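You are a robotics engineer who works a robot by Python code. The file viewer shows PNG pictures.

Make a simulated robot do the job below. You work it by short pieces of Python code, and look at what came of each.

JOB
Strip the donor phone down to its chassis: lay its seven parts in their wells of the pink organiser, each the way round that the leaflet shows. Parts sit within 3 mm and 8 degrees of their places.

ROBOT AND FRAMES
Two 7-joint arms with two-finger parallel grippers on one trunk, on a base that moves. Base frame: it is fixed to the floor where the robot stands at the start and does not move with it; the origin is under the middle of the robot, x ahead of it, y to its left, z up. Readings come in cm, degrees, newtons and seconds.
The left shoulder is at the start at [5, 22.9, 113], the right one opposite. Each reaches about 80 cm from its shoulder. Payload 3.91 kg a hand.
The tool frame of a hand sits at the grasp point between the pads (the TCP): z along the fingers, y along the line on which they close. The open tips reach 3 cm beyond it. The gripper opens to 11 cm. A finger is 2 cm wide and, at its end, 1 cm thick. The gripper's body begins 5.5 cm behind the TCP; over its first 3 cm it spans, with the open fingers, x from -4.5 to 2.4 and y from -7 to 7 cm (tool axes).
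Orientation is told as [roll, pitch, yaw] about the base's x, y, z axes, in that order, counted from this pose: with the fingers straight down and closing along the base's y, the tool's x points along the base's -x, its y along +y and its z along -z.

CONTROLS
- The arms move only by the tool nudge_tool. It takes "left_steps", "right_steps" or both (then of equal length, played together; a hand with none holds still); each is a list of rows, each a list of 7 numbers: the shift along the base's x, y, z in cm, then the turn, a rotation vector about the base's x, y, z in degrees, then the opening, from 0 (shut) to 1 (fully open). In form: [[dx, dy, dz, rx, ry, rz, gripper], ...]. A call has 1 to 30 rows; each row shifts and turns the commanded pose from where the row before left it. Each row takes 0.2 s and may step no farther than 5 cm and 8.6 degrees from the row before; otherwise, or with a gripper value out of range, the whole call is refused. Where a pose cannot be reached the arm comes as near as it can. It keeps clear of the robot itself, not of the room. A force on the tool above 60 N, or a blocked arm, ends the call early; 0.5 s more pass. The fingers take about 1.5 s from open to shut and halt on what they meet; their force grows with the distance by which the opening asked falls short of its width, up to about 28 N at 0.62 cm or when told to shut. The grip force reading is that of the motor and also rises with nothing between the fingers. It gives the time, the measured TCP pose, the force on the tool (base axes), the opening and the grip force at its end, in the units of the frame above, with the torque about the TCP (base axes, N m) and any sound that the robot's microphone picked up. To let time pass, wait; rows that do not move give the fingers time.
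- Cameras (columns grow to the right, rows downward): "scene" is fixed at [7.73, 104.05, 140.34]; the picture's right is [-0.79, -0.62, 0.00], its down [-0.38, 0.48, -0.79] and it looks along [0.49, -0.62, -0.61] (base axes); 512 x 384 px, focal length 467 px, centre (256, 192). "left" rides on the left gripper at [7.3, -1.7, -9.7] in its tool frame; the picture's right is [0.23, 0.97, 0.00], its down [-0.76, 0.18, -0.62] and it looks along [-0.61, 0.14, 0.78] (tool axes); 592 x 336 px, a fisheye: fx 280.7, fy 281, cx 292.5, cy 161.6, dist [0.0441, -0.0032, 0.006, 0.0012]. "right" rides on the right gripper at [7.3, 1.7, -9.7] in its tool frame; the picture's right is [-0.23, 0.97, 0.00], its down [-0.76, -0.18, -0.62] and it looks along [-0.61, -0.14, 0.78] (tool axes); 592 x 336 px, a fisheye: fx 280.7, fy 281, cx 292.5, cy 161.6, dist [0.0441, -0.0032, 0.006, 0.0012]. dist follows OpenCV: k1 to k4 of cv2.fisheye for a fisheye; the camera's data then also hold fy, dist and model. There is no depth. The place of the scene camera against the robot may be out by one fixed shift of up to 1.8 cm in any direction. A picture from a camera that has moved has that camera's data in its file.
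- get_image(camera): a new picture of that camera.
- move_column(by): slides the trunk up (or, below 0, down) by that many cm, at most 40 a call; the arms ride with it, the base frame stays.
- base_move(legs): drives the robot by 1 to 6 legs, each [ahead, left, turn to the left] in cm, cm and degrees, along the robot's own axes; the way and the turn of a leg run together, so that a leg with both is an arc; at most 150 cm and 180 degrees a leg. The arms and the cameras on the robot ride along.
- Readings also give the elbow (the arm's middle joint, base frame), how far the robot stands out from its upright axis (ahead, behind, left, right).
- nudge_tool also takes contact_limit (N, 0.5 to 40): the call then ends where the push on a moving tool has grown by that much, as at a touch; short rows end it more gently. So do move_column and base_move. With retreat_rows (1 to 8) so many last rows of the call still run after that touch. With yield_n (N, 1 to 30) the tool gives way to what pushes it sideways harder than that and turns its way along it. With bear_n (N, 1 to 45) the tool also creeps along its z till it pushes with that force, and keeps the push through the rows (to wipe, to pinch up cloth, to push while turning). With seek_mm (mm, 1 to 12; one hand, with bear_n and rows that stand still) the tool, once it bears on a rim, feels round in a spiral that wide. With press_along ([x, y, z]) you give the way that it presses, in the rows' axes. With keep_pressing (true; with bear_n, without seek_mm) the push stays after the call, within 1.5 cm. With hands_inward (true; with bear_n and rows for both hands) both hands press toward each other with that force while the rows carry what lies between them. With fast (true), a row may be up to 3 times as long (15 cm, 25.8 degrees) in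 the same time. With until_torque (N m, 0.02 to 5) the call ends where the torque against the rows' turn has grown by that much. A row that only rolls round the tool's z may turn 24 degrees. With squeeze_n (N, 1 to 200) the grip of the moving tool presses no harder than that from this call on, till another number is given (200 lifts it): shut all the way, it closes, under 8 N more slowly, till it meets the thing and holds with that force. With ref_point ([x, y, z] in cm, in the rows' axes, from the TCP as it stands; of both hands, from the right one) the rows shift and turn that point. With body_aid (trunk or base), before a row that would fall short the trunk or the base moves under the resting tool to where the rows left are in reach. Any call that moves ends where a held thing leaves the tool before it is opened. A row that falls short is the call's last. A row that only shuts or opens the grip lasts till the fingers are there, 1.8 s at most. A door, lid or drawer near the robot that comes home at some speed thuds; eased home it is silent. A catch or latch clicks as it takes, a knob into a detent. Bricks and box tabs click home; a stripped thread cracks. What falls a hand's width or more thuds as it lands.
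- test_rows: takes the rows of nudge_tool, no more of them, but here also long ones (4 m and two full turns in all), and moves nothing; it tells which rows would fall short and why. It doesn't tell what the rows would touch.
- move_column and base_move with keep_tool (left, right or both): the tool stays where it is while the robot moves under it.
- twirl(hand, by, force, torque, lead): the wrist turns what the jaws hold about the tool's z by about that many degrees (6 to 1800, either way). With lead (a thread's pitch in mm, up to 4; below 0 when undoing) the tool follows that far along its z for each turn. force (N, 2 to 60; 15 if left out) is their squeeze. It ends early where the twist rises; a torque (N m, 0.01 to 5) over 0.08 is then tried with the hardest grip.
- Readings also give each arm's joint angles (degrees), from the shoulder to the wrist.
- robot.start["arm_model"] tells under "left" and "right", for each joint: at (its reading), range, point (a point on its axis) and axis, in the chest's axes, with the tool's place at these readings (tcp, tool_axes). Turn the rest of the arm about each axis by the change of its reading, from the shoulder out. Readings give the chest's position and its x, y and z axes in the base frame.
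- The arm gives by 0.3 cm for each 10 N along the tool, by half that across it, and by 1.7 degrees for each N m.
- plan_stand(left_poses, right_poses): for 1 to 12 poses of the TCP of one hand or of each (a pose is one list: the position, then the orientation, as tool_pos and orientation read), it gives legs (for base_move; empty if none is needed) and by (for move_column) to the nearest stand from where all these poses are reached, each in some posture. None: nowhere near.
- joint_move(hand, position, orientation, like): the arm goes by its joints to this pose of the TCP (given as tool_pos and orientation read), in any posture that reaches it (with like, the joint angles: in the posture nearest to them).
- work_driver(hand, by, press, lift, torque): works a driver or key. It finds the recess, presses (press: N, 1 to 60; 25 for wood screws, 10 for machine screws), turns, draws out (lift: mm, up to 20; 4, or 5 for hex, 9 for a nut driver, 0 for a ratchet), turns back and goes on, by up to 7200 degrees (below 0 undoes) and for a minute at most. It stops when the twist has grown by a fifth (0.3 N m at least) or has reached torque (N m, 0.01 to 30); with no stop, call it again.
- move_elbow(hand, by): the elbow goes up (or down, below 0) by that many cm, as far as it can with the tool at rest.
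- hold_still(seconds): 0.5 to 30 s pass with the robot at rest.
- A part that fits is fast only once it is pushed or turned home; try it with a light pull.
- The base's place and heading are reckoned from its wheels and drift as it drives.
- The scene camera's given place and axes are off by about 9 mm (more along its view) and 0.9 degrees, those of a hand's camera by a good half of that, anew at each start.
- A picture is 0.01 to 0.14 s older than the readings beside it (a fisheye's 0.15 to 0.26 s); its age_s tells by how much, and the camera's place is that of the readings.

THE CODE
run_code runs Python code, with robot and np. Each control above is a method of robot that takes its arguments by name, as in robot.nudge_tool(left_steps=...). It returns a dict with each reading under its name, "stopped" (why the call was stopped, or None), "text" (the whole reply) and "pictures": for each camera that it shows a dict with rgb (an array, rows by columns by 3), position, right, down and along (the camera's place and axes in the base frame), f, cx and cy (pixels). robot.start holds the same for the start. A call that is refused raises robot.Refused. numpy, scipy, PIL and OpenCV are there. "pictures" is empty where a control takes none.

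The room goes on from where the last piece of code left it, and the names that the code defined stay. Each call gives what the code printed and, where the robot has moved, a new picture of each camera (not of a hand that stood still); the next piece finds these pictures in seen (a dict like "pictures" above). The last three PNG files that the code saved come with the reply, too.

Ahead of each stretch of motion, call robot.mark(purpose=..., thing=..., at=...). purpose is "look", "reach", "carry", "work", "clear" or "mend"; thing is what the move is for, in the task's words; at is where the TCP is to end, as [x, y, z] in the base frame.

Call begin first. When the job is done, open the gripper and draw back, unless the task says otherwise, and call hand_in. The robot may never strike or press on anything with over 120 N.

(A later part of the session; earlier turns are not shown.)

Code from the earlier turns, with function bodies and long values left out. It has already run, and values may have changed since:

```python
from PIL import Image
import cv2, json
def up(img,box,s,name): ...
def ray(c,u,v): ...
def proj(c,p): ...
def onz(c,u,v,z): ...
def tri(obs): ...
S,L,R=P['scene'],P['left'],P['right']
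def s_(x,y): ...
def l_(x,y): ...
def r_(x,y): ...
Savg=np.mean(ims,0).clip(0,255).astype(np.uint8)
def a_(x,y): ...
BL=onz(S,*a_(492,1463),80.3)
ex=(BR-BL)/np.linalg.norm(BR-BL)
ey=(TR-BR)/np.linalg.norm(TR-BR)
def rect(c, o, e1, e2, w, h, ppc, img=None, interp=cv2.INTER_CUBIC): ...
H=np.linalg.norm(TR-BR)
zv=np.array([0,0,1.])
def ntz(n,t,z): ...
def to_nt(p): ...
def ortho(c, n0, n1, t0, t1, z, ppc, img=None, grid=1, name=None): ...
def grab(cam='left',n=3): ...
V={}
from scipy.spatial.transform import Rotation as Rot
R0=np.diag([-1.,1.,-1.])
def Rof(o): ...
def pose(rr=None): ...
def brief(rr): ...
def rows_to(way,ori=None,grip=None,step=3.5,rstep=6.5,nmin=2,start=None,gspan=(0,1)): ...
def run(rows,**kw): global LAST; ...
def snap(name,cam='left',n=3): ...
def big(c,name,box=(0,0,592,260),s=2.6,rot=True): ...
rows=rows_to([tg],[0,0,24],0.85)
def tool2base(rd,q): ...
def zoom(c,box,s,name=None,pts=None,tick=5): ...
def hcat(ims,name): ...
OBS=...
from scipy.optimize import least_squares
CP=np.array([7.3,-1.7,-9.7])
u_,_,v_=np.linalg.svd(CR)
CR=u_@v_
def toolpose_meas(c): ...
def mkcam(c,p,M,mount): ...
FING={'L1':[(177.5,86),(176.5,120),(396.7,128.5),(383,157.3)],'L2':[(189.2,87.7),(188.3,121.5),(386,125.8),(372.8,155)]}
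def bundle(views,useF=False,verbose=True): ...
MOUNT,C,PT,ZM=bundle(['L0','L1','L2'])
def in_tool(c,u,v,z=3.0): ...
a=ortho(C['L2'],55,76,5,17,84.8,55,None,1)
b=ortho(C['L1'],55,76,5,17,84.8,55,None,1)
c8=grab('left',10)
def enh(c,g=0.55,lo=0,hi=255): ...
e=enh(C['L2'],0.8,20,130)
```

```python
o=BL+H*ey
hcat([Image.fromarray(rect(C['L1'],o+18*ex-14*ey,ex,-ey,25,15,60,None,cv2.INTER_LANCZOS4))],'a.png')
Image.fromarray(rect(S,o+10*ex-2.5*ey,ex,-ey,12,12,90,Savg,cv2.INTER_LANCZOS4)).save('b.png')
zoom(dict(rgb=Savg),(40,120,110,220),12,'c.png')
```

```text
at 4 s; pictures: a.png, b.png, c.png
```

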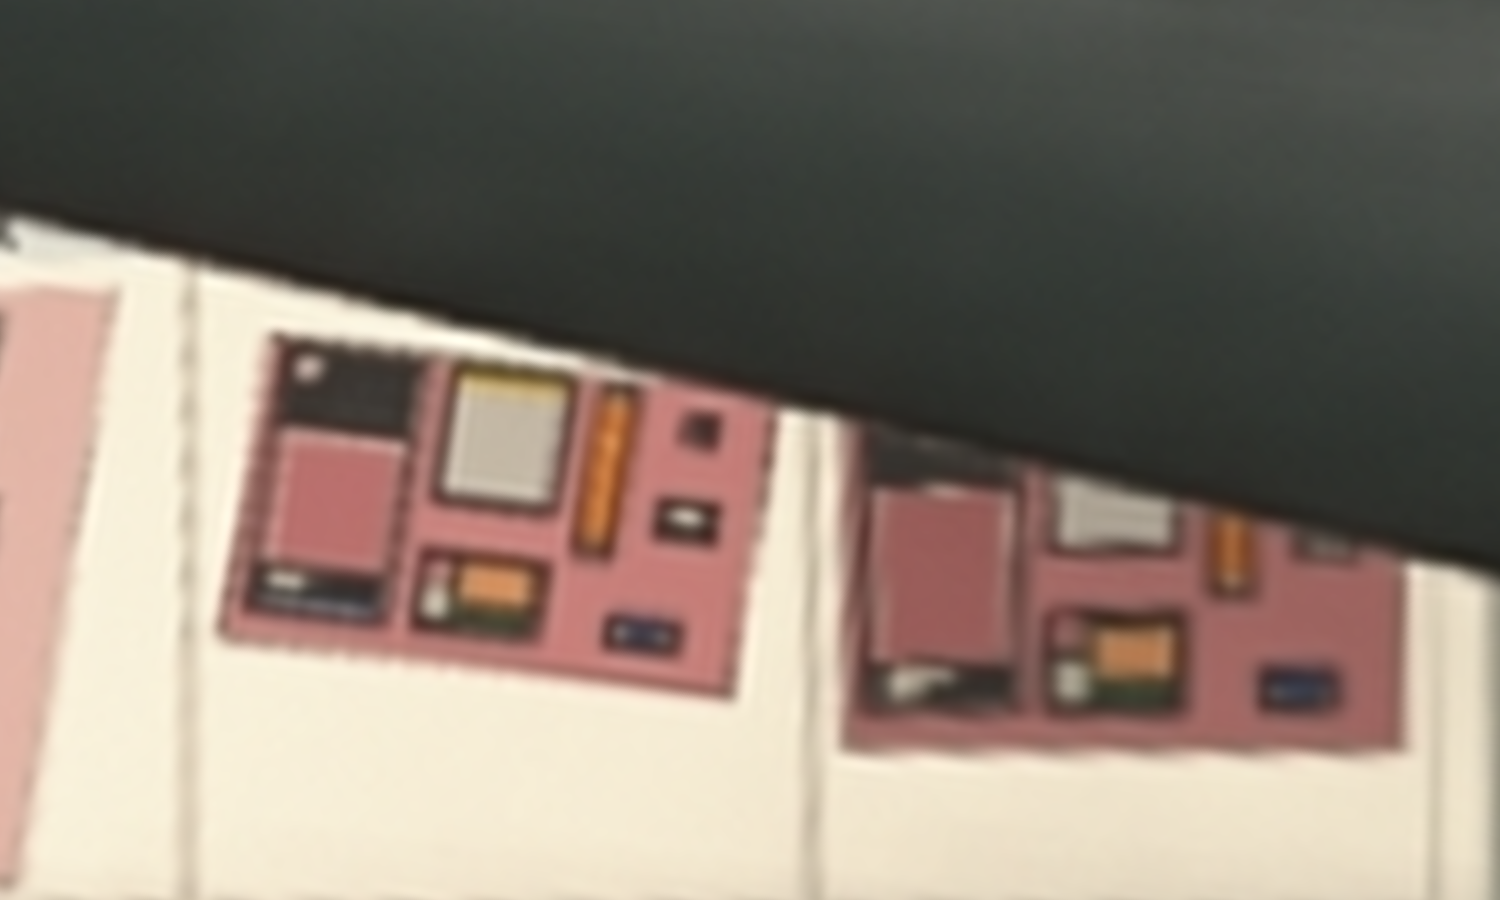

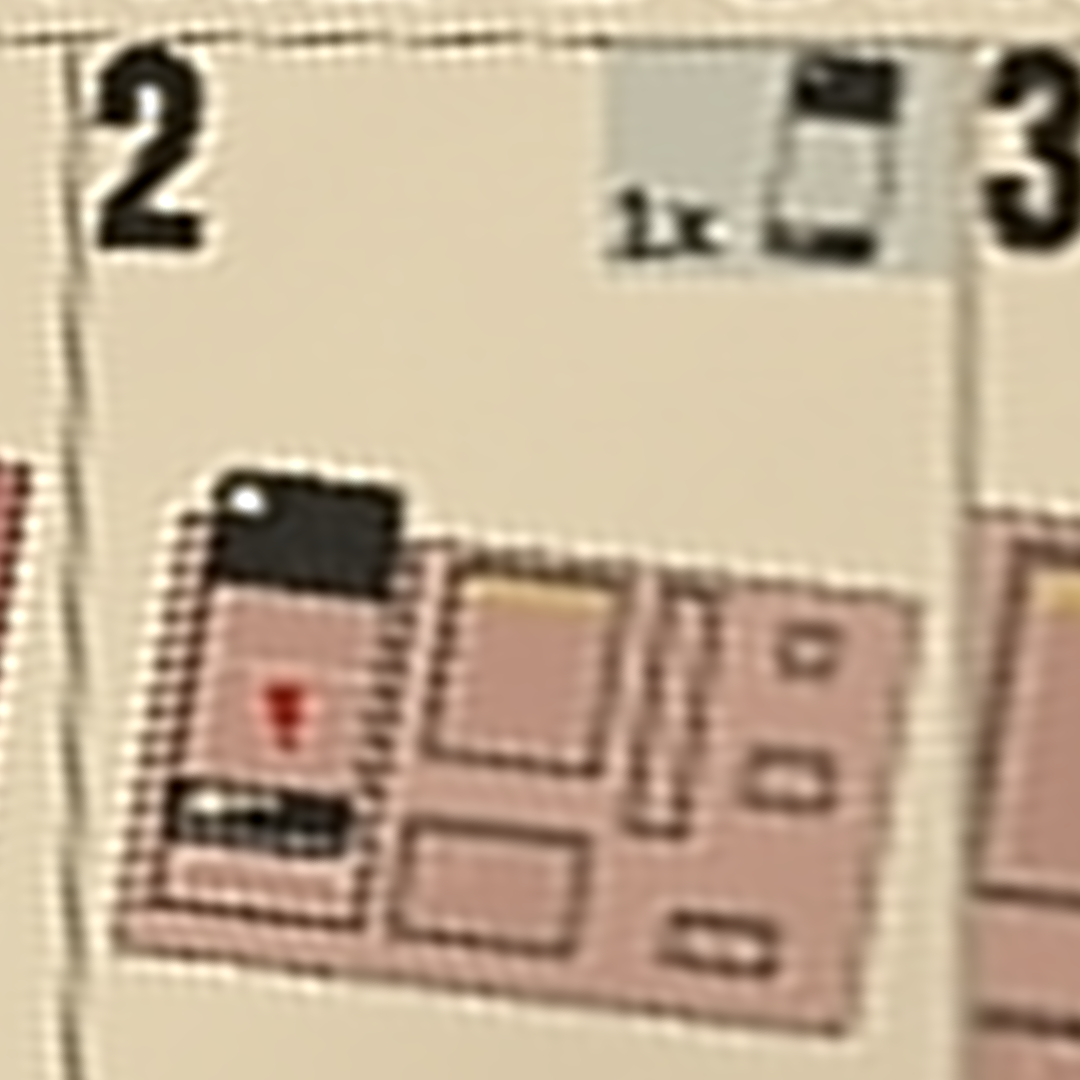

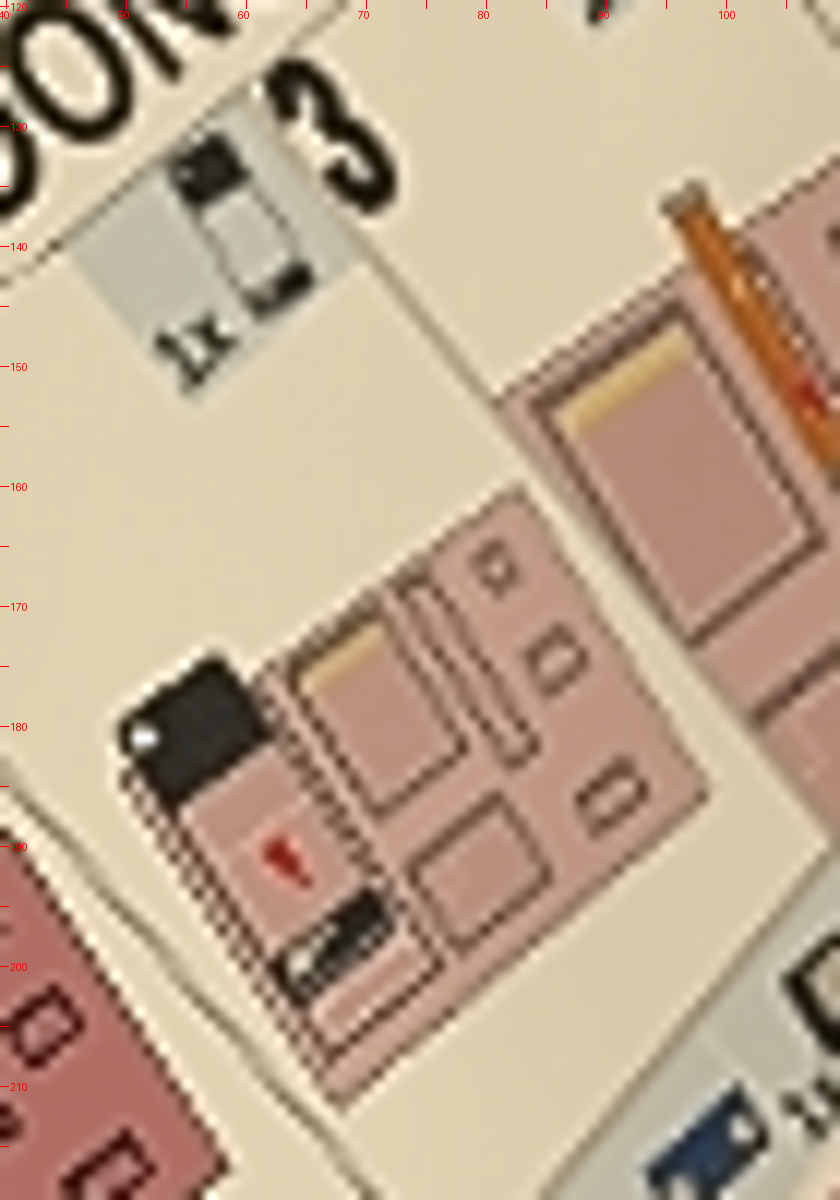

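```python
TH=np.radians(23.4); nv=np.array([np.cos(TH),np.sin(TH),0]); tv=np.array([-np.sin(TH),np.cos(TH),0])
TOUCH={}
def bundle(views,verbose=True,show=None):
    names=[k for k,o in OBS.items() if sum(v in views for v in o)>=2]
    T={v:toolpose_meas(V[v]) for v in views}
    P0=np.array([tri([(V[v],*uv) for v,uv in OBS[k].items() if v in views])[0] for k in names])
    nvw=len(views); fv=[v for v in FING if v in V]; nf=len(fv); b=7+6*nvw+nf
    x0=np.r_[np.zeros(6+6*nvw),81.0,[V[v]['read']['left_grip_width'] for v in fv],P0.ravel()]
    ism=np.array([k.startswith('m_') for k in names])
    idxs={v:[j for j,k in enumerate(names) if v in OBS[k]] for v in views}
    uvs={v:np.array([OBS[names[j]][v] for j in idxs[v]]) for v in views}
    def cams(x):
        out={}
        for i,v in enumerate(views):
            e=x[6+6*i:12+6*i]; p,M=T[v]
            out[v]=mkcam(V[v],p+e[:3],Rot.from_rotvec(e[3:],degrees=True).as_matrix()@M,x[:6])
        return out
    def res(x):
        Cc=cams(x); Pp=x[b:].reshape(-1,3); out=[x[:3]/0.35,x[3:6]/0.4,(Pp[ism,2]-x[6+6*nvw])/0.01]
        ct=mkcam(V['L1'],np.zeros(3),np.eye(3),x[:6])
        for j,v in enumerate(fv):
            g=x[7+6*nvw+j]/2; q=np.array([[1,-g,3],[-1,-g,3],[1,g,3],[-1,g,3.]])
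            ok=[i for i in range(4) if FING[v][i] is not None]
            out.append(((proj(ct,q[ok])-np.array([FING[v][i] for i in ok]))/0.6).ravel())
        for i,v in enumerate(views):
            e=x[6+6*i:12+6*i]; sg=[.3,.3,.06,.1,.1,.3] if v=='L0' else [.06,.06,.06,.1,.1,.1]
            out.append(e/sg)
            if len(idxs[v]): out.append(((proj(Cc[v],Pp[idxs[v]])-uvs[v])/0.35).ravel())
        for v,k in TOUCH.items():
            if v in views: out.append([(Cc[v]['tp'][2]-3-Pp[names.index(k),2])/0.04])
        return np.concatenate(out)
    s=least_squares(res,x0,loss='soft_l1',f_scale=2); x=s.x
    cov=np.linalg.inv(s.jac.T@s.jac)
    Cc=cams(x); PT={k:p for k,p in zip(names,x[b:].reshape(-1,3))}
    if verbose:
        print('cost %.1f'%s.cost,'mount',x[:6].round(2),'+-',np.sqrt(np.diag(cov))[:6].round(2),'mat z',x[6+6*nvw].round(2),'gaps',[(v,V[v]['read']['left_grip_width'],x[7+6*nvw+j].round(2)) for j,v in enumerate(fv)])
        for i,v in enumerate(views): print(v,to_nt(Cc[v]['tp']).round(2),x[6+6*i:12+6*i].round(2))
        for k in names:
            if show is None or k.startswith(show): print(k,to_nt(PT[k]).round(2),max(np.abs(proj(Cc[v],PT[k])-uv).max() for v,uv in OBS[k].items() if v in views).round(1))
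    return x[:6],Cc,PT,x[6+6*nvw]
MOUNT,C,PT,ZM=bundle(['L0','L1','L2'],show=('s','l','y'))
print('commanded shift',np.sum(rows,0).round(2),'seen',(C['L2']['tp']-C['L1']['tp']).round(2))
def ori_of(c): return Rot.from_matrix(c['tM']@R0).as_euler('xyz',degrees=True)
print(ori_of(C['L1']),ori_of(C['L2']))
ortho(C['L2'],55,76,4,16,PT['sA'][2],55,None,1,'a.png')
```

```text
cost 25.7 mount [-0.08  0.23  0.12 -0.39  0.28  0.45] +- [0.09 0.05 0.15 0.14 0.15 0.13] mat z 80.81 gaps [('L1', 10.99, np.float64(11.74)), ('L2', 9.38, np.float64(10.43))]
L0 [ 43.24  28.01 103.72] [-0.11 -0.04 -0.03 -0.01  0.04  0.05]
L1 [ 58.18  30.43 103.71] [-0.02 -0.03  0.05 -0.08 -0.03  0.03]
L2 [62.02 11.52 94.03] [ 0.02  0.03 -0.01  0.11  0.04 -0.07]
sA [57.31 14.59 84.67] 0.2
sB [58.66 14.58 84.63] 0.5
sC [58.6  11.09 84.8 ] 0.2
sD [58.1  11.1  84.72] 0.3
lens [72.   14.1  84.62] 0.3
yFL [67.64 14.82 84.53] 0.3
yFR [67.63  8.53 84.57] 0.0
standNL [56.09 17.2  81.33] 0.2
spot1 [65.64 19.43 80.26] 0.4
spot2 [57.53 20.97 80.28] 0.2
commanded shift [ 1.129e+01 -1.571e+01 -9.630e+00  2.000e-02 -1.000e-01  2.370e+01
  8.250e+00] seen [ 11.03 -15.83  -9.68]
[-0.0661073   0.03730508  0.36634316] [-0.05727267  0.04647064 24.34993922]
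at 4 s; pictures: a.png
```

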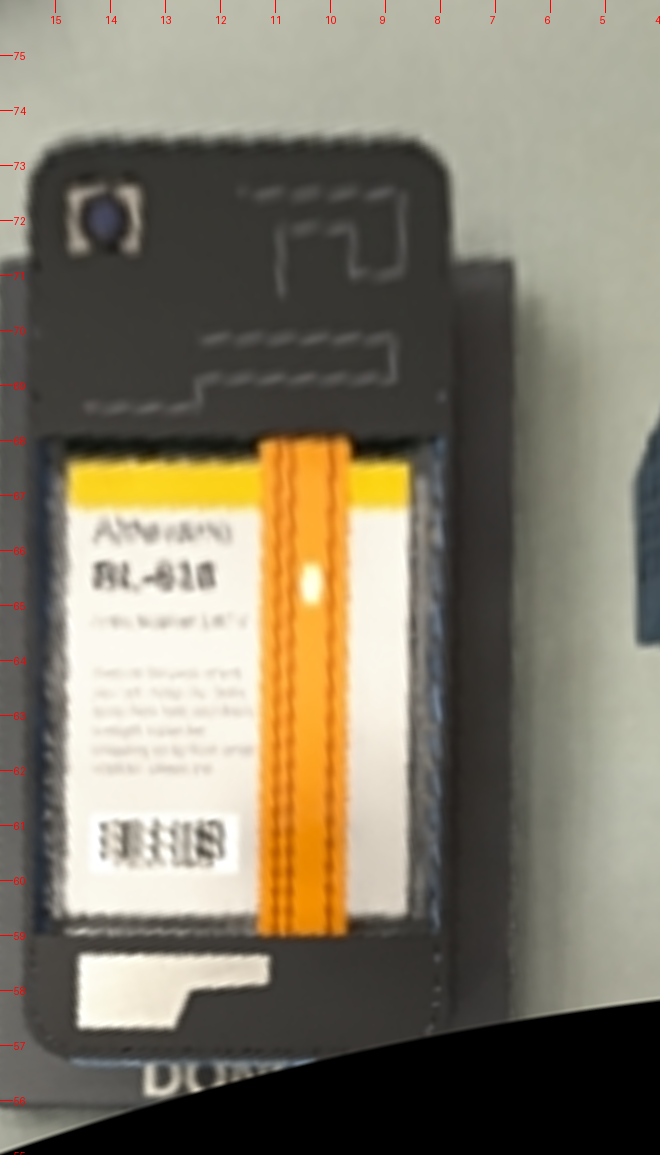

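```python
def here(c): return c['tp'].copy(),Rot.from_matrix(c['tM']@R0)
def cal(name):
    c=snap(name); p,M=toolpose_meas(c); C[name]=mkcam(c,p,M,MOUNT)
    print(name,'tcp',to_nt(p).round(2),'ori',ori_of(C[name]).round(2)); return C[name]
def fl(p): return [round(float(x),2) for x in p]
tg=ntz(65.7,11.68,87.0)
rows=rows_to([ntz(65.0,11.66,91.0),tg],[0,0,23.4],0.82,step=1.6,start=here(C['L2']))
print(len(rows),robot.test_rows(left_steps=rows)['text'])
robot.mark(purpose='reach',thing='the frame of the donor phone',at=fl(tg))
run(rows,contact_limit=6)
c=cal('L3'); big(c,'a.png')
```

```text
7 every row is in reach
t 8.0 stop None ntz [66.   11.77 86.89] ori [0.2, -0.2, 23.3] F [-1.1, 0.6, 0.5] T [0.0, -0.01, -0.03] w 9.1 ff 0.0
    left_joint angles: [53.4, 57.2, -57.1, 107.7, 72.0, -96.7, 66.8]
    left joints allow a turn about the tool's z of: [240.0, -110.0]
L3 tcp [65.95 11.76 86.9 ] ori [ 0.27 -0.19 23.3 ]
at 8 s; pictures: scene, left, a.png
```

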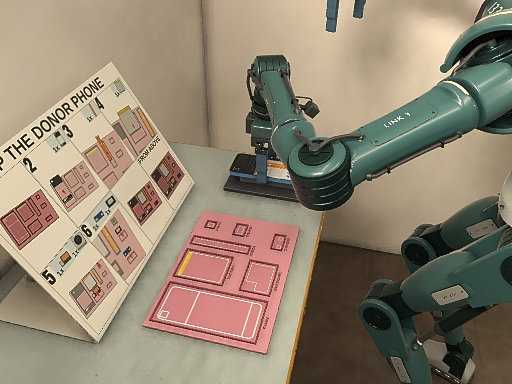

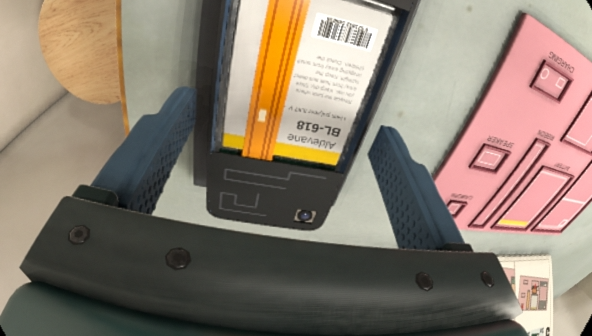

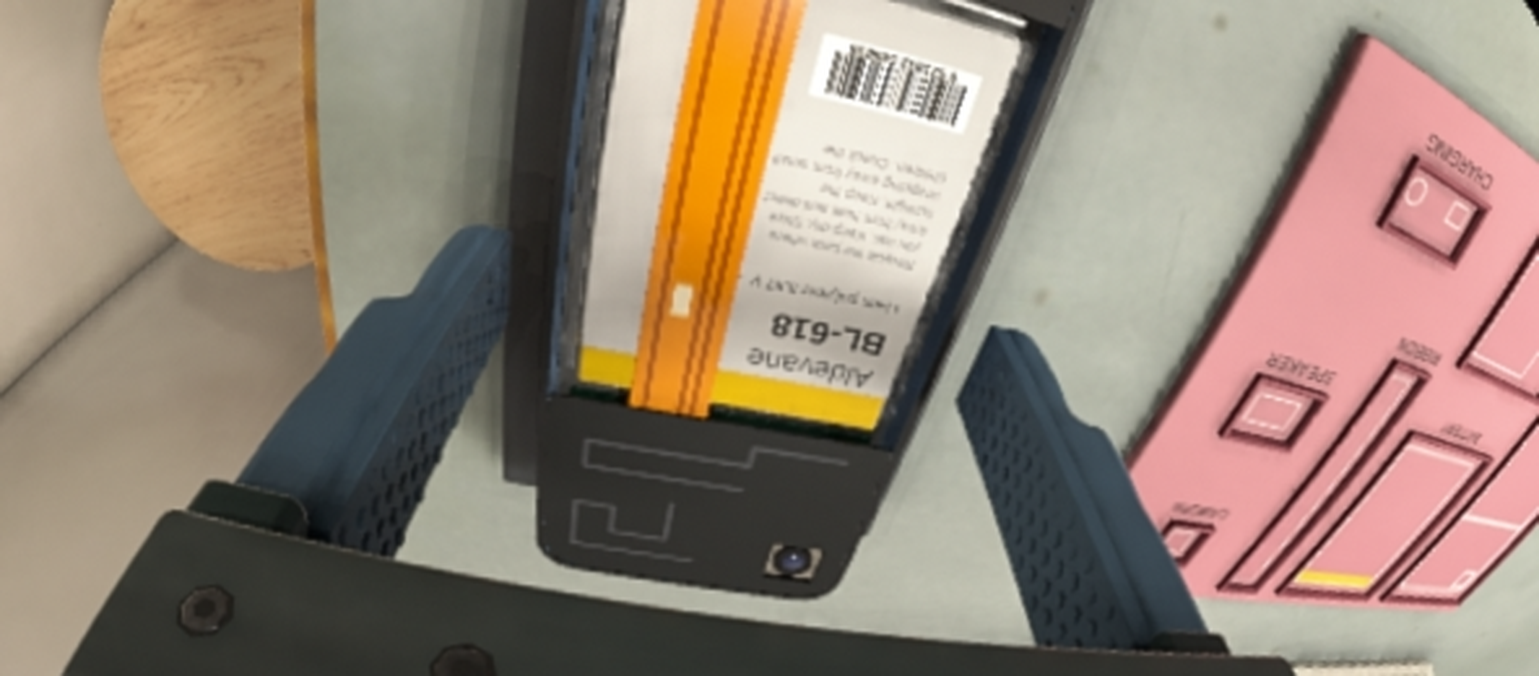

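```python
def patch(c,p,half,ppc):
    a=rect(c,p+half*nv+half*tv,-tv,-nv,2*half,2*half,ppc).astype(np.float32); return a
def match(k,ref,new,half=0.6,sr=0.5,ppc=40,p=None):
    p=PT[k] if p is None else p
    pr=onz(C[ref],*OBS[k][ref],p[2])
    a=patch(C[ref],pr,half,ppc); b=patch(C[new],p,half+sr,ppc)
    ga=a-cv2.GaussianBlur(a,(0,0),12); gb=b-cv2.GaussianBlur(b,(0,0),12)
    m=cv2.matchTemplate(cv2.GaussianBlur(gb,(0,0),1.5),cv2.GaussianBlur(ga,(0,0),1.5),cv2.TM_CCOEFF_NORMED)
    _,mx,_,(x,y)=cv2.minMaxLoc(m)
    if not(0<x<m.shape[1]-1 and 0<y<m.shape[0]-1): return None,0
    dx=.5*(m[y,x-1]-m[y,x+1])/(m[y,x-1]-2*m[y,x]+m[y,x+1]); dy=.5*(m[y-1,x]-m[y+1,x])/(m[y-1,x]-2*m[y,x]+m[y+1,x])
    q=p-tv*((x+dx)/ppc-sr)-nv*((y+dy)/ppc-sr)
    return tuple(proj(C[new],q)),mx
def addview(new,keys,refs,thr=0.75,**kw):
    for k in keys:
        uv=proj(C[new],PT[k])
        if not(4<uv[0]<588 and 4<uv[1]<250): continue
        ref=[r_ for r_ in refs if r_ in OBS[k]]
        if not ref: continue
        o,s=match(k,ref[0],new,**kw)
        if o is not None and s>thr: OBS[k][new]=o; print(k,np.round(o,1),round(s,2),np.round(np.array(o)-uv,1))
# more marks on the phone, defined in L2
for k,(n,t,z) in {'p_tr1':(69.85,8.85,84.7),'p_tr2':(69.1,12.35,84.7),'p_tr3':(71.85,10.85,84.7),'p_tr4':(72.45,8.7,84.7),'b_bar':(60.65,13.0,84.55),'b_618':(65.5,13.0,84.55),'b_NL':(59.35,14.8,84.55),'r_mark':(65.4,10.35,84.6)}.items():
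    PT[k]=ntz(n,t,z); OBS[k]={'L2':tuple(proj(C['L2'],PT[k]))}
addview('L3',[k for k in PT if k not in('standNL','m_NR','m_FR')],['L2'])
hcat([zoom(enh(C['L3'],.7),(160,70,230,150),10),zoom(C['L3'],(350,110,420,190),10)],'a.png')
```

```text
lens [304.4 215.2] 0.91 [0.8 0.4]
yFL [336.  164.7] 0.95 [0.8 0.3]
yFR [221.7 145.5] 0.91 [1.  0.2]
spot1 [399.8 113.5] 0.94 [1.1 0.2]
m_chO [544.2  72.9] 0.88 [ 1.9 -0.1]
m_chS [560.8  82.4] 0.86 [ 2.3 -0. ]
m_f2R [562.8 198.3] 0.96 [1.2 0.2]
m_f2L [584.6 202.8] 0.96 [1.1 0.1]
m_fcam [562.8 222.5] 0.95 [1.  0.1]
m_bNR [542.1 171. ] 0.96 [ 2.1 -0.1]
m_spk [490.5 158.6] 0.77 [3.2 0.9]
p_tr1 [224.1 178.8] 0.93 [0.6 0.1]
p_tr2 [287.  179.1] 0.91 [0.9 0.2]
p_tr3 [254.3 207.4] 0.92 [0.8 0.3]
b_bar [344.1  30.8] 0.85 [1.2 0.3]
b_618 [314.9 126. ] 0.91 [1.2 0.1]
b_NL [391.9  14.4] 0.83 [0.3 0.6]
r_mark [262.1 114.9] 0.93 [1.  0.1]
at 8 s; pictures: a.png
```

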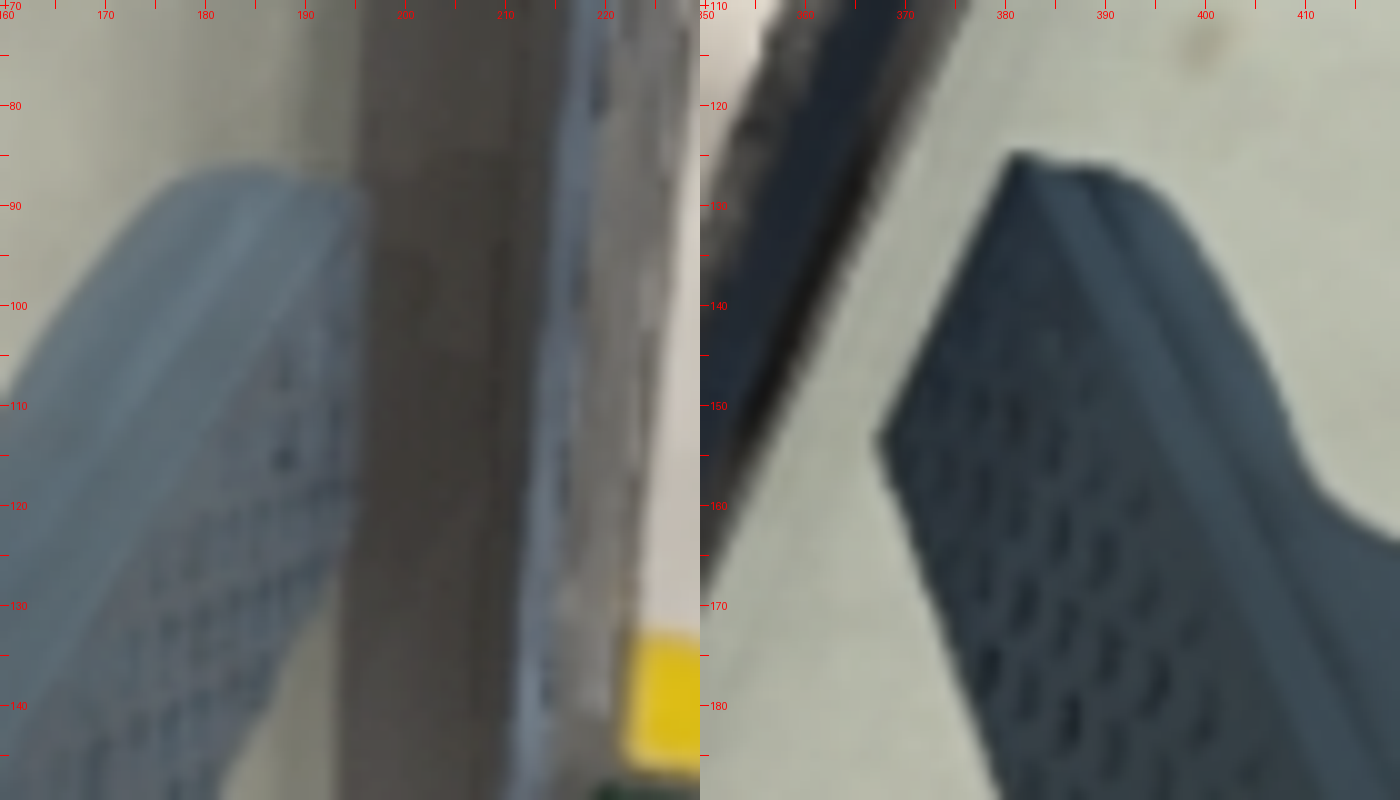

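```python
FING['L3']=[(196,88.3),(195.2,122),(380.5,124.5),(367,153.3)]
MOUNT,C,PT,ZM=bundle(['L0','L1','L2','L3'],show=('s','l','y','p','b','r'))
V['S3']=grab('scene',6)
hcat([zoom(enh(V['S3'],.7),(235,135,295,200),12),zoom(enh(V['S1'],.7),(250,115,330,185),11)],'a.png')
zoom(dict(rgb=Savg),(135,200,310,360),8,'b.png')
zoom(dict(rgb=Savg),(350,110,430,190),12,'c.png')
```

```text
cost 36.3 mount [-0.08  0.23  0.1  -0.4   0.3   0.43] +- [0.08 0.04 0.13 0.11 0.13 0.11] mat z 80.98 gaps [('L1', 10.99, np.float64(11.76)), ('L2', 9.38, np.float64(10.44)), ('L3', 9.1, np.float64(9.72))]
L0 [ 43.28  27.98 103.72] [-0.06 -0.05 -0.03 -0.    0.05  0.04]
L1 [ 58.17  30.41 103.72] [-0.02 -0.05  0.05 -0.11 -0.03  0.03]
L2 [62.01 11.55 94.07] [-0.    0.05  0.02  0.15  0.08 -0.04]
L3 [65.98 11.76 86.86] [ 0.03  0.   -0.04 -0.   -0.03 -0.03]
sA [57.28 14.61 84.77] 0.1
sB [58.63 14.6  84.74] 0.5
sC [58.56 11.12 84.9 ] 0.2
sD [58.07 11.13 84.83] 0.3
lens [71.94 14.12 84.7 ] 0.3
yFL [67.61 14.83 84.61] 0.4
yFR [67.57  8.59 84.67] 0.2
standNL [56.05 17.22 81.45] 0.1
spot1 [65.6  19.44 80.36] 0.3
spot2 [57.49 20.98 80.41] 0.2
p_tr1 [69.87  8.88 84.68] 0.1
p_tr2 [69.16 12.4  84.65] 0.0
p_tr3 [71.89 10.89 84.67] 0.0
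b_bar [60.7  13.08 84.37] 0.1
b_618 [65.53 13.05 84.51] 0.0
b_NL [59.42 14.94 84.2 ] 0.0
r_mark [65.4  10.39 84.61] 0.0
at 8 s; pictures: a.png, b.png, c.png
```

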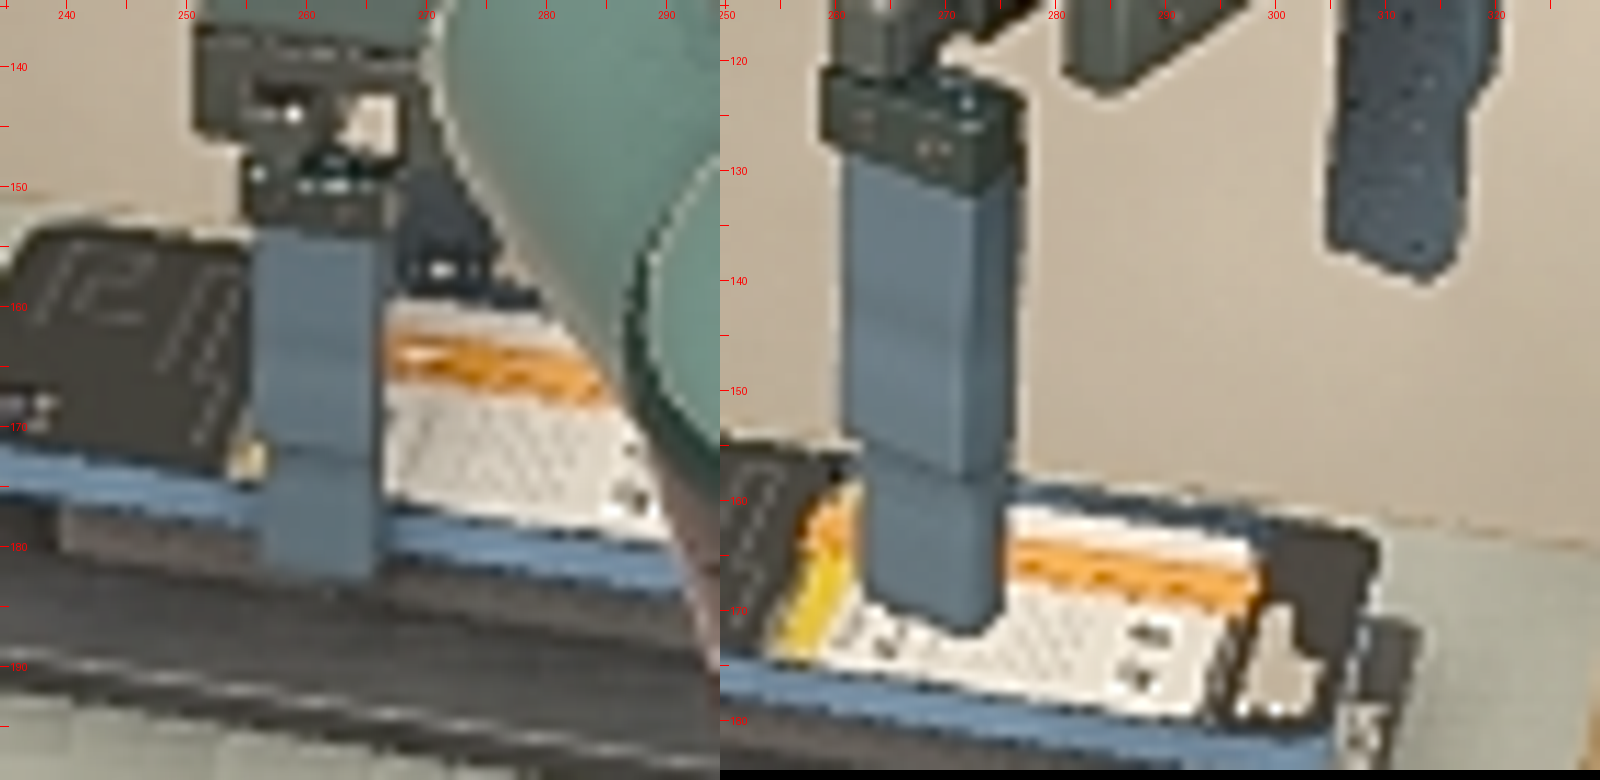

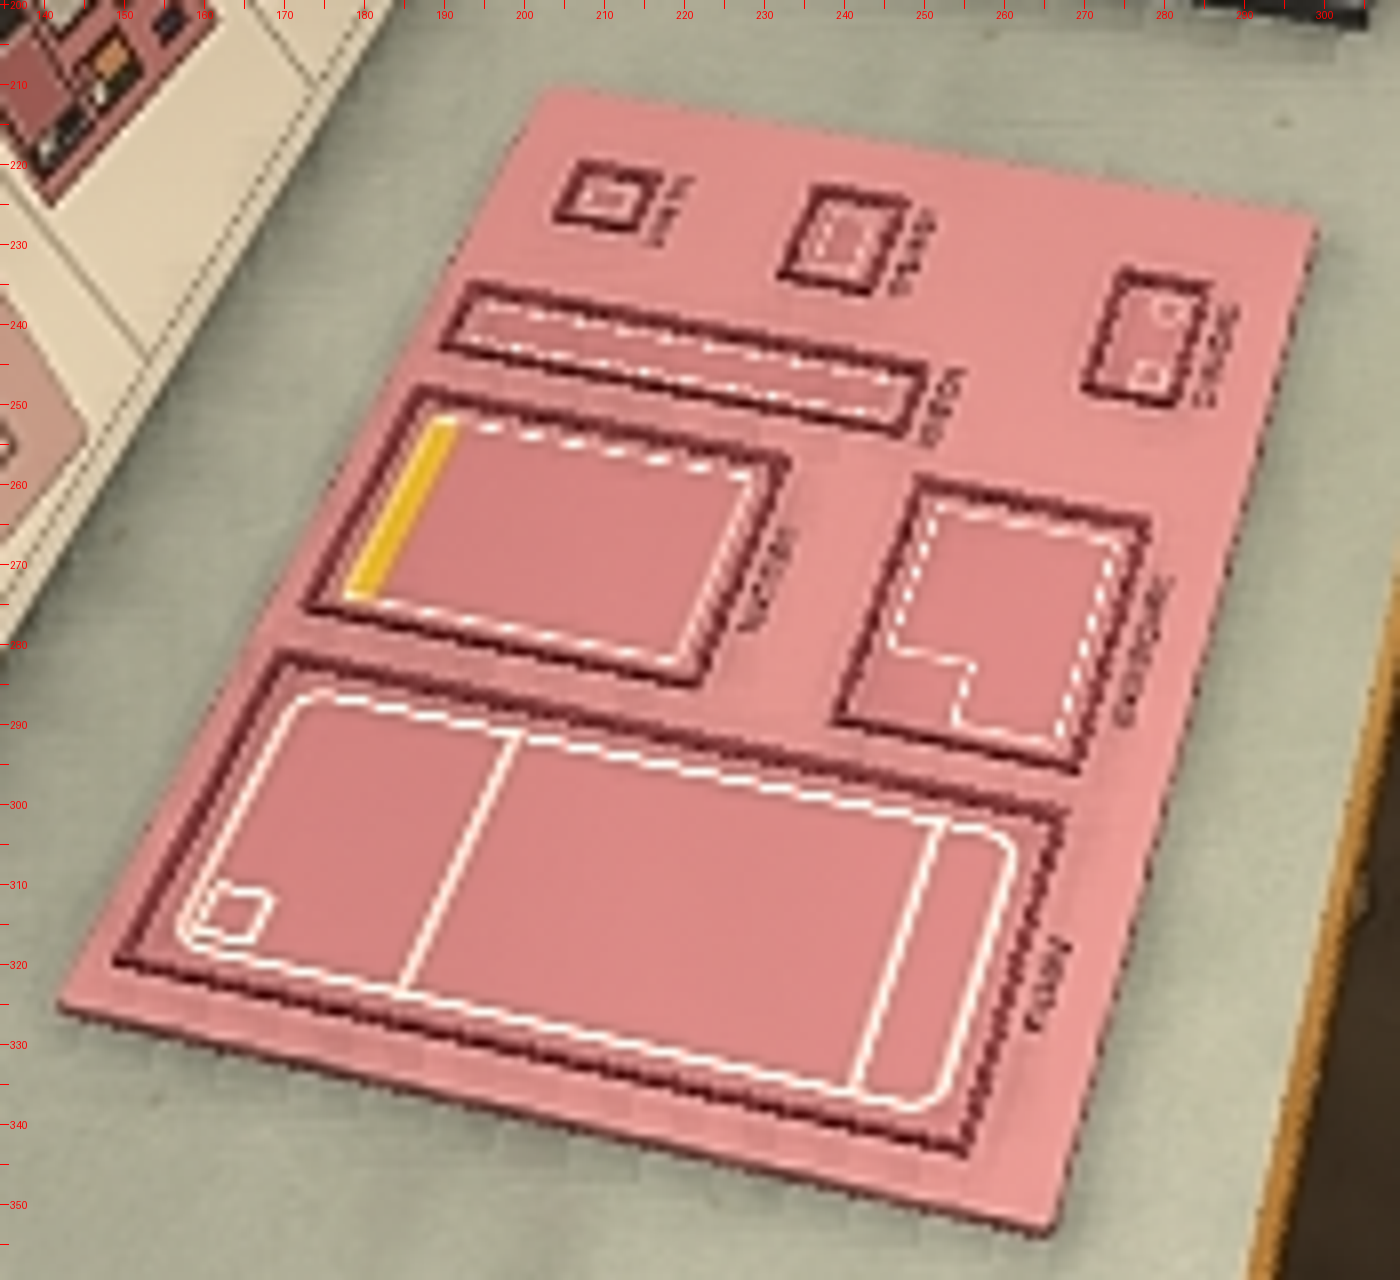

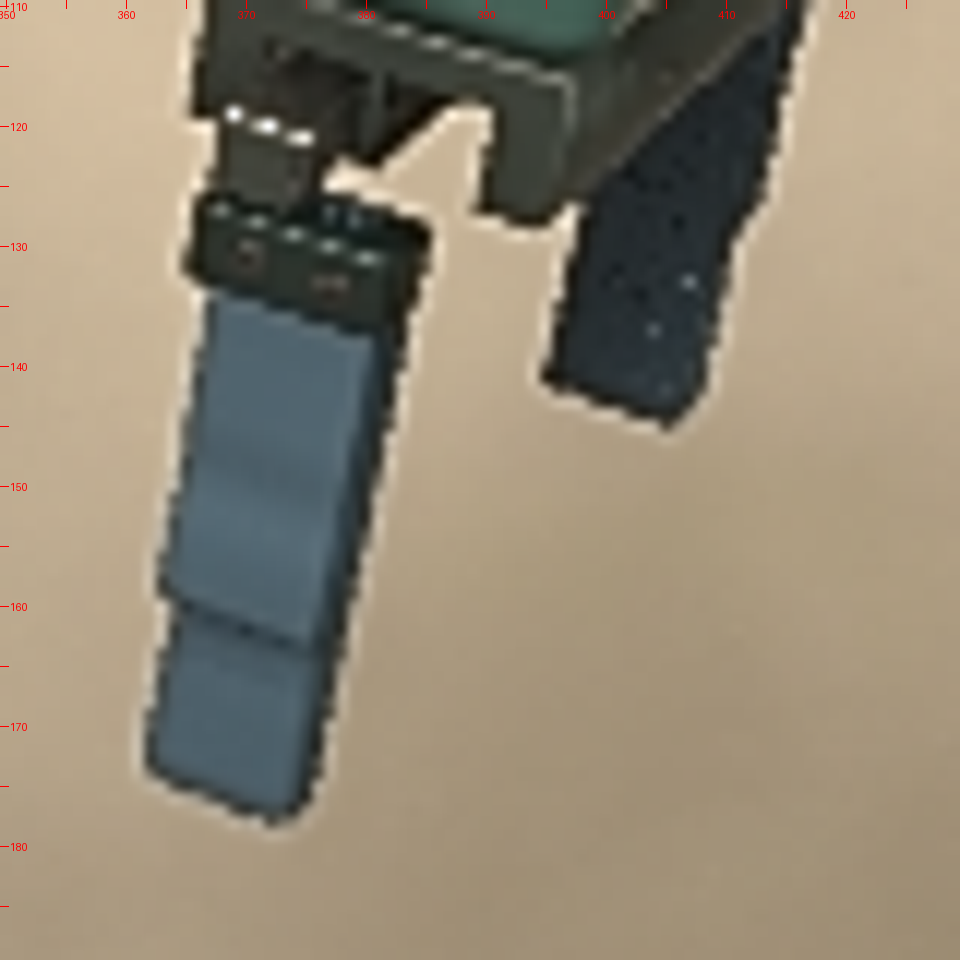

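```python
SO={'m_chO':(280.5,238.4),'m_chS':(278.3,246.5),'m_notch':(256,282.5),'m_mbNR':(274.3,267.1),'m_mbNL':(266.6,292.3),'m_f1R':(252,302.3),'m_f1L':(241.1,336.3),'m_f2R':(199.3,291.4),'m_f2L':(184.8,323.5),'m_fcam':(164,313.5),'m_bNR':(228.5,259.1),'m_spk':(240,229.5),'m_FR':(202.6,210.1),'m_NR':(299.5,226.8),'spot2':(295,214.6),'lens':(235.6,168.7),'yFL':(254.3,174.1),'r_mark':(269.5,164)}
def scam(x):
    d=dict(S); Rr=Rot.from_rotvec(x[3:6],degrees=True); d['position']=S['position']+x[:3]
    for k in('right','down','along'): d[k]=Rr.apply(S[k])
    return d
def fitS():
    f=lambda x: np.r_[x[:3]/1.5,x[3:]/1.0,np.concatenate([(proj(scam(x),PT[k])-uv)/0.3 for k,uv in SO.items()])]
    s=least_squares(f,np.zeros(6),loss='soft_l1'); print(s.x.round(2),{k:np.round(proj(scam(s.x),PT[k])-uv,1).tolist() for k,uv in SO.items()}); return scam(s.x)
SC=fitS()
for v,o in {'L0':[(405.2,145.3),(394.6,141)],'L1':[(313.6,140.2),(305,137)]}.items():
    for i in range(2):
        p,e=tri([(C[v],*FING['L1'][i]),(SC,*o[i])]); print(v,(C[v]['tM'].T@(p-C[v]['tp'])).round(2),e)
for v,w,o in [('L0',11.76,[(372.4,178.4),(361.7,173.5)]),('L1',11.76,[(271.8,172.2),(262.4,169.7)]),('L3',9.72,[(265.5,182.8),(256.4,182.2)])]:
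    print(v,[proj(SC,C[v]['tp']+C[v]['tM']@np.array([x,w/2+.65,3])).round(1) for x in(1,-1)],o)
for z in (84.7,84.2,83.7,83.5): print(z,proj(SC,ntz(65,15.5,z)).round(1))
```

```text
[-0.51  1.28  1.09 -0.71  0.23 -0.89] {'m_chO': [0.1, -0.2], 'm_chS': [0.0, 0.3], 'm_notch': [0.1, -0.1], 'm_mbNR': [-0.2, 0.3], 'm_mbNL': [0.2, 0.4], 'm_f1R': [-0.0, -0.1], 'm_f1L': [-0.0, -0.4], 'm_f2R': [-0.2, -0.1], 'm_f2L': [0.0, -0.2], 'm_fcam': [-0.1, 0.1], 'm_bNR': [0.0, 0.4], 'm_spk': [-0.2, 0.5], 'm_FR': [0.7, -0.1], 'm_NR': [0.1, -0.3], 'spot2': [0.1, 0.1], 'lens': [-0.0, -0.0], 'yFL': [0.0, -0.3], 'r_mark': [-0.5, -0.0]}
L0 [ 1.23 -5.72  2.68] [array([ 0.4, -1.5]), array([-0.3, -0.4])]
L0 [-0.65 -5.72  2.55] [array([ 0.5, -1.2]), array([-0.2, -0.4])]
L1 [ 1.2  -5.72  2.65] [array([ 0.1, -0.6]), array([-0.1, -0.2])]
L1 [-0.61 -5.75  2.62] [array([ 0.2, -2.6]), array([-0.6, -0.6])]
L0 [array([370.4, 179.9]), array([358.4, 175.2])] [(372.4, 178.4), (361.7, 173.5)]
L1 [array([270.2, 174.6]), array([259.6, 170. ])] [(271.8, 172.2), (262.4, 169.7)]
L3 [array([263.6, 185. ]), array([254.3, 183.5])] [(265.5, 182.8), (256.4, 182.2)]
84.7 [265.6 177. ]
84.2 [265.6 178.9]
83.7 [265.5 180.8]
83.5 [265.5 181.6]
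at 8 s; pictures: none, as the robot has not moved
```

```python
robot.mark(purpose='reach',thing='the frame of the donor phone',at=fl(ntz(66,11.7,86.56)))
d=-0.06*tv-0.3*zv
run([[*map(float,d),0,0,0,0.80],[0,0,0,0,0,0,0.0],[0,0,0,0,0,0,0.0],[0,0,0,0,0,0,0.0]],squeeze_n=14)
c=cal('L4'); V['S4']=grab('scene',4)
hcat([zoom(enh(c,.7),(170,70,250,150),9),zoom(enh(c,.8),(330,100,410,180),9)],'a.png')
zoom(enh(V['S4'],.7),(225,135,305,200),14,'b.png')
```

```text
t 9.4 stop None ntz [65.93 11.85 86.44] ori [0.4, -0.1, 23.3] F [-1.3, 2.8, 0.4] T [0.22, 0.15, 0.01] w 7.58 ff 12.0
    left_mean force: [-1.14, 1.97, 0.28]
    left_joint angles: [53.1, 57.1, -57.2, 107.5, 71.6, -96.4, 66.7]
    left joints allow a turn about the tool's z of: [240.0, -110.0]
L4 tcp [65.92 11.81 86.52] ori [ 0.4  -0.09 23.37]
at 9 s; pictures: scene, left, a.png, b.png
```

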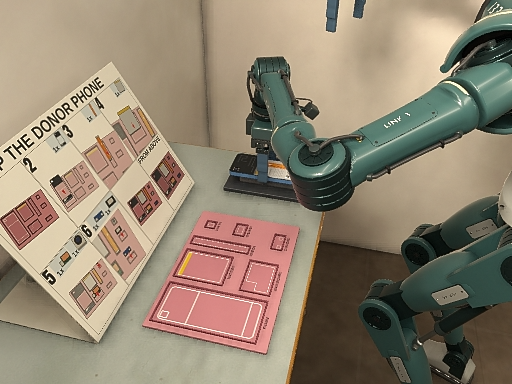

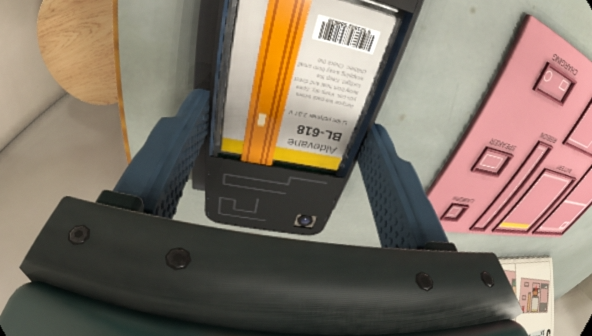

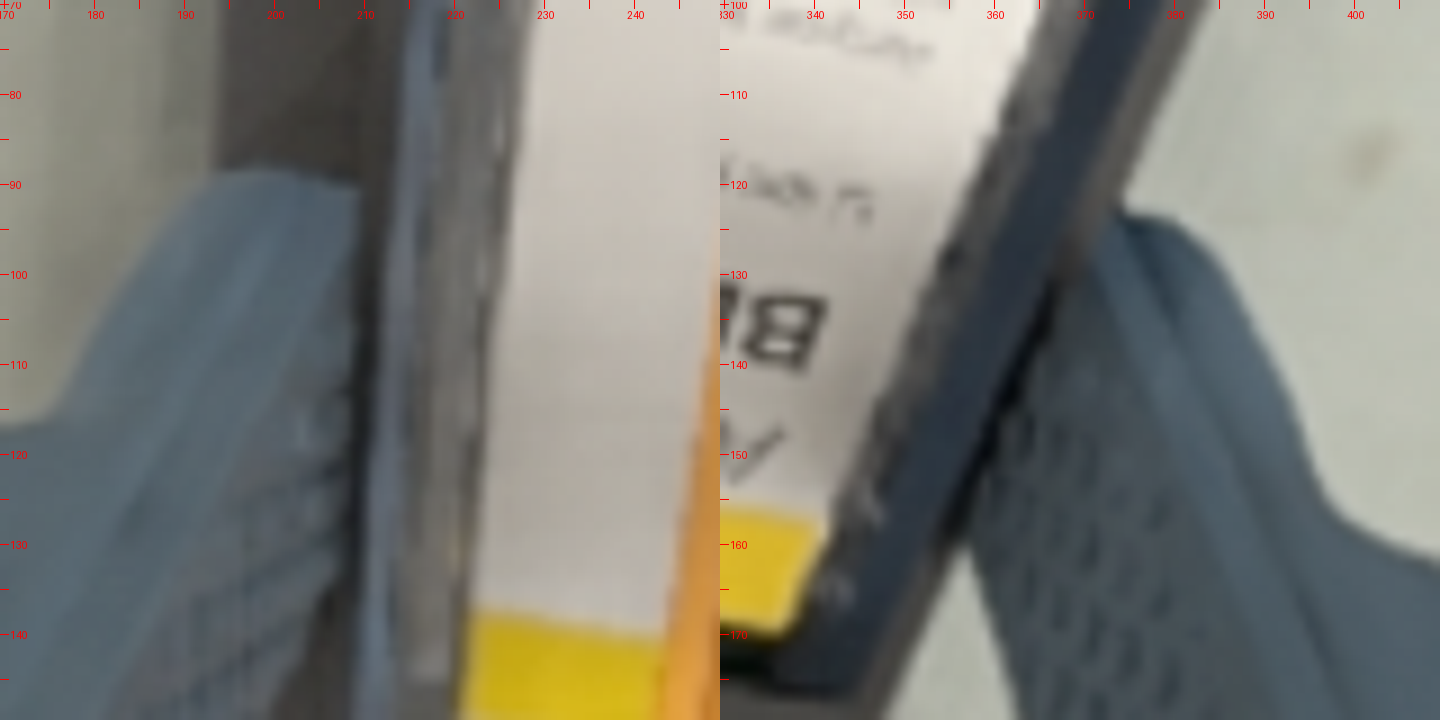

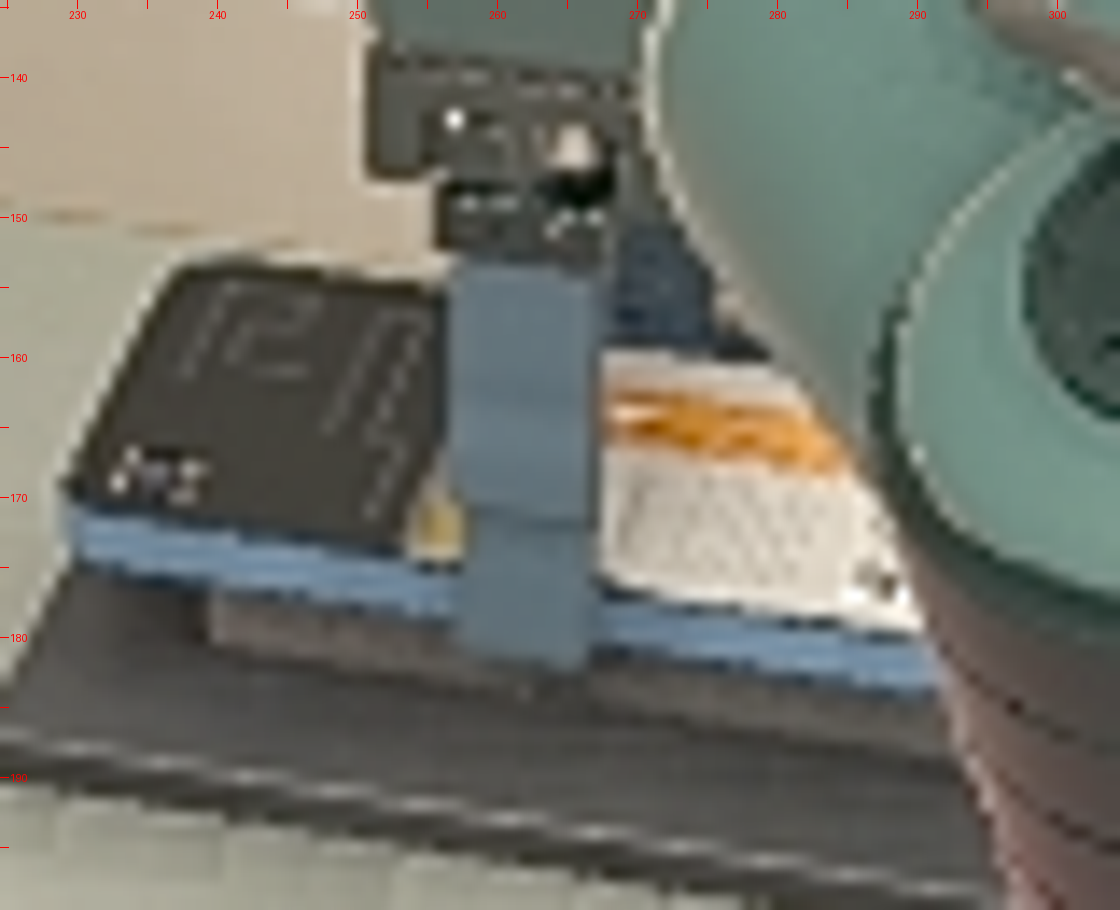

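```python
robot.mark(purpose='carry',thing='the frame',at=fl(ntz(66,11.75,89)))
d=0.05*tv
run([[d[0],d[1],0.3,0,0,0,0],[0,0,0.5,0,0,0,0],[0,0,0.5,0,0,0,0],[0,0,0.6,0,0,0,0],[0,0,0.6,0,0,0,0]],contact_limit=15)
c=cal('L5'); V['S5']=grab('scene',4); big(c,'a.png')
zoom(enh(V['S5'],.7),(215,125,315,205),12,'b.png')
```

```text
t 10.9 stop None ntz [65.97 11.89 89.13] ori [0.2, -0.2, 23.4] F [0.2, 0.0, -0.6] T [0.02, 0.03, -0.02] w 7.58 ff 12.3
    left_joint angles: [55.2, 57.6, -55.5, 108.8, 74.0, -99.3, 67.3]
    left joints allow a turn about the tool's z of: [240.0, -110.0]
    heard: pop
L5 tcp [65.89 11.81 89.09] ori [ 0.1  -0.25 23.39]
at 11 s; pictures: scene, left, a.png, b.png
```

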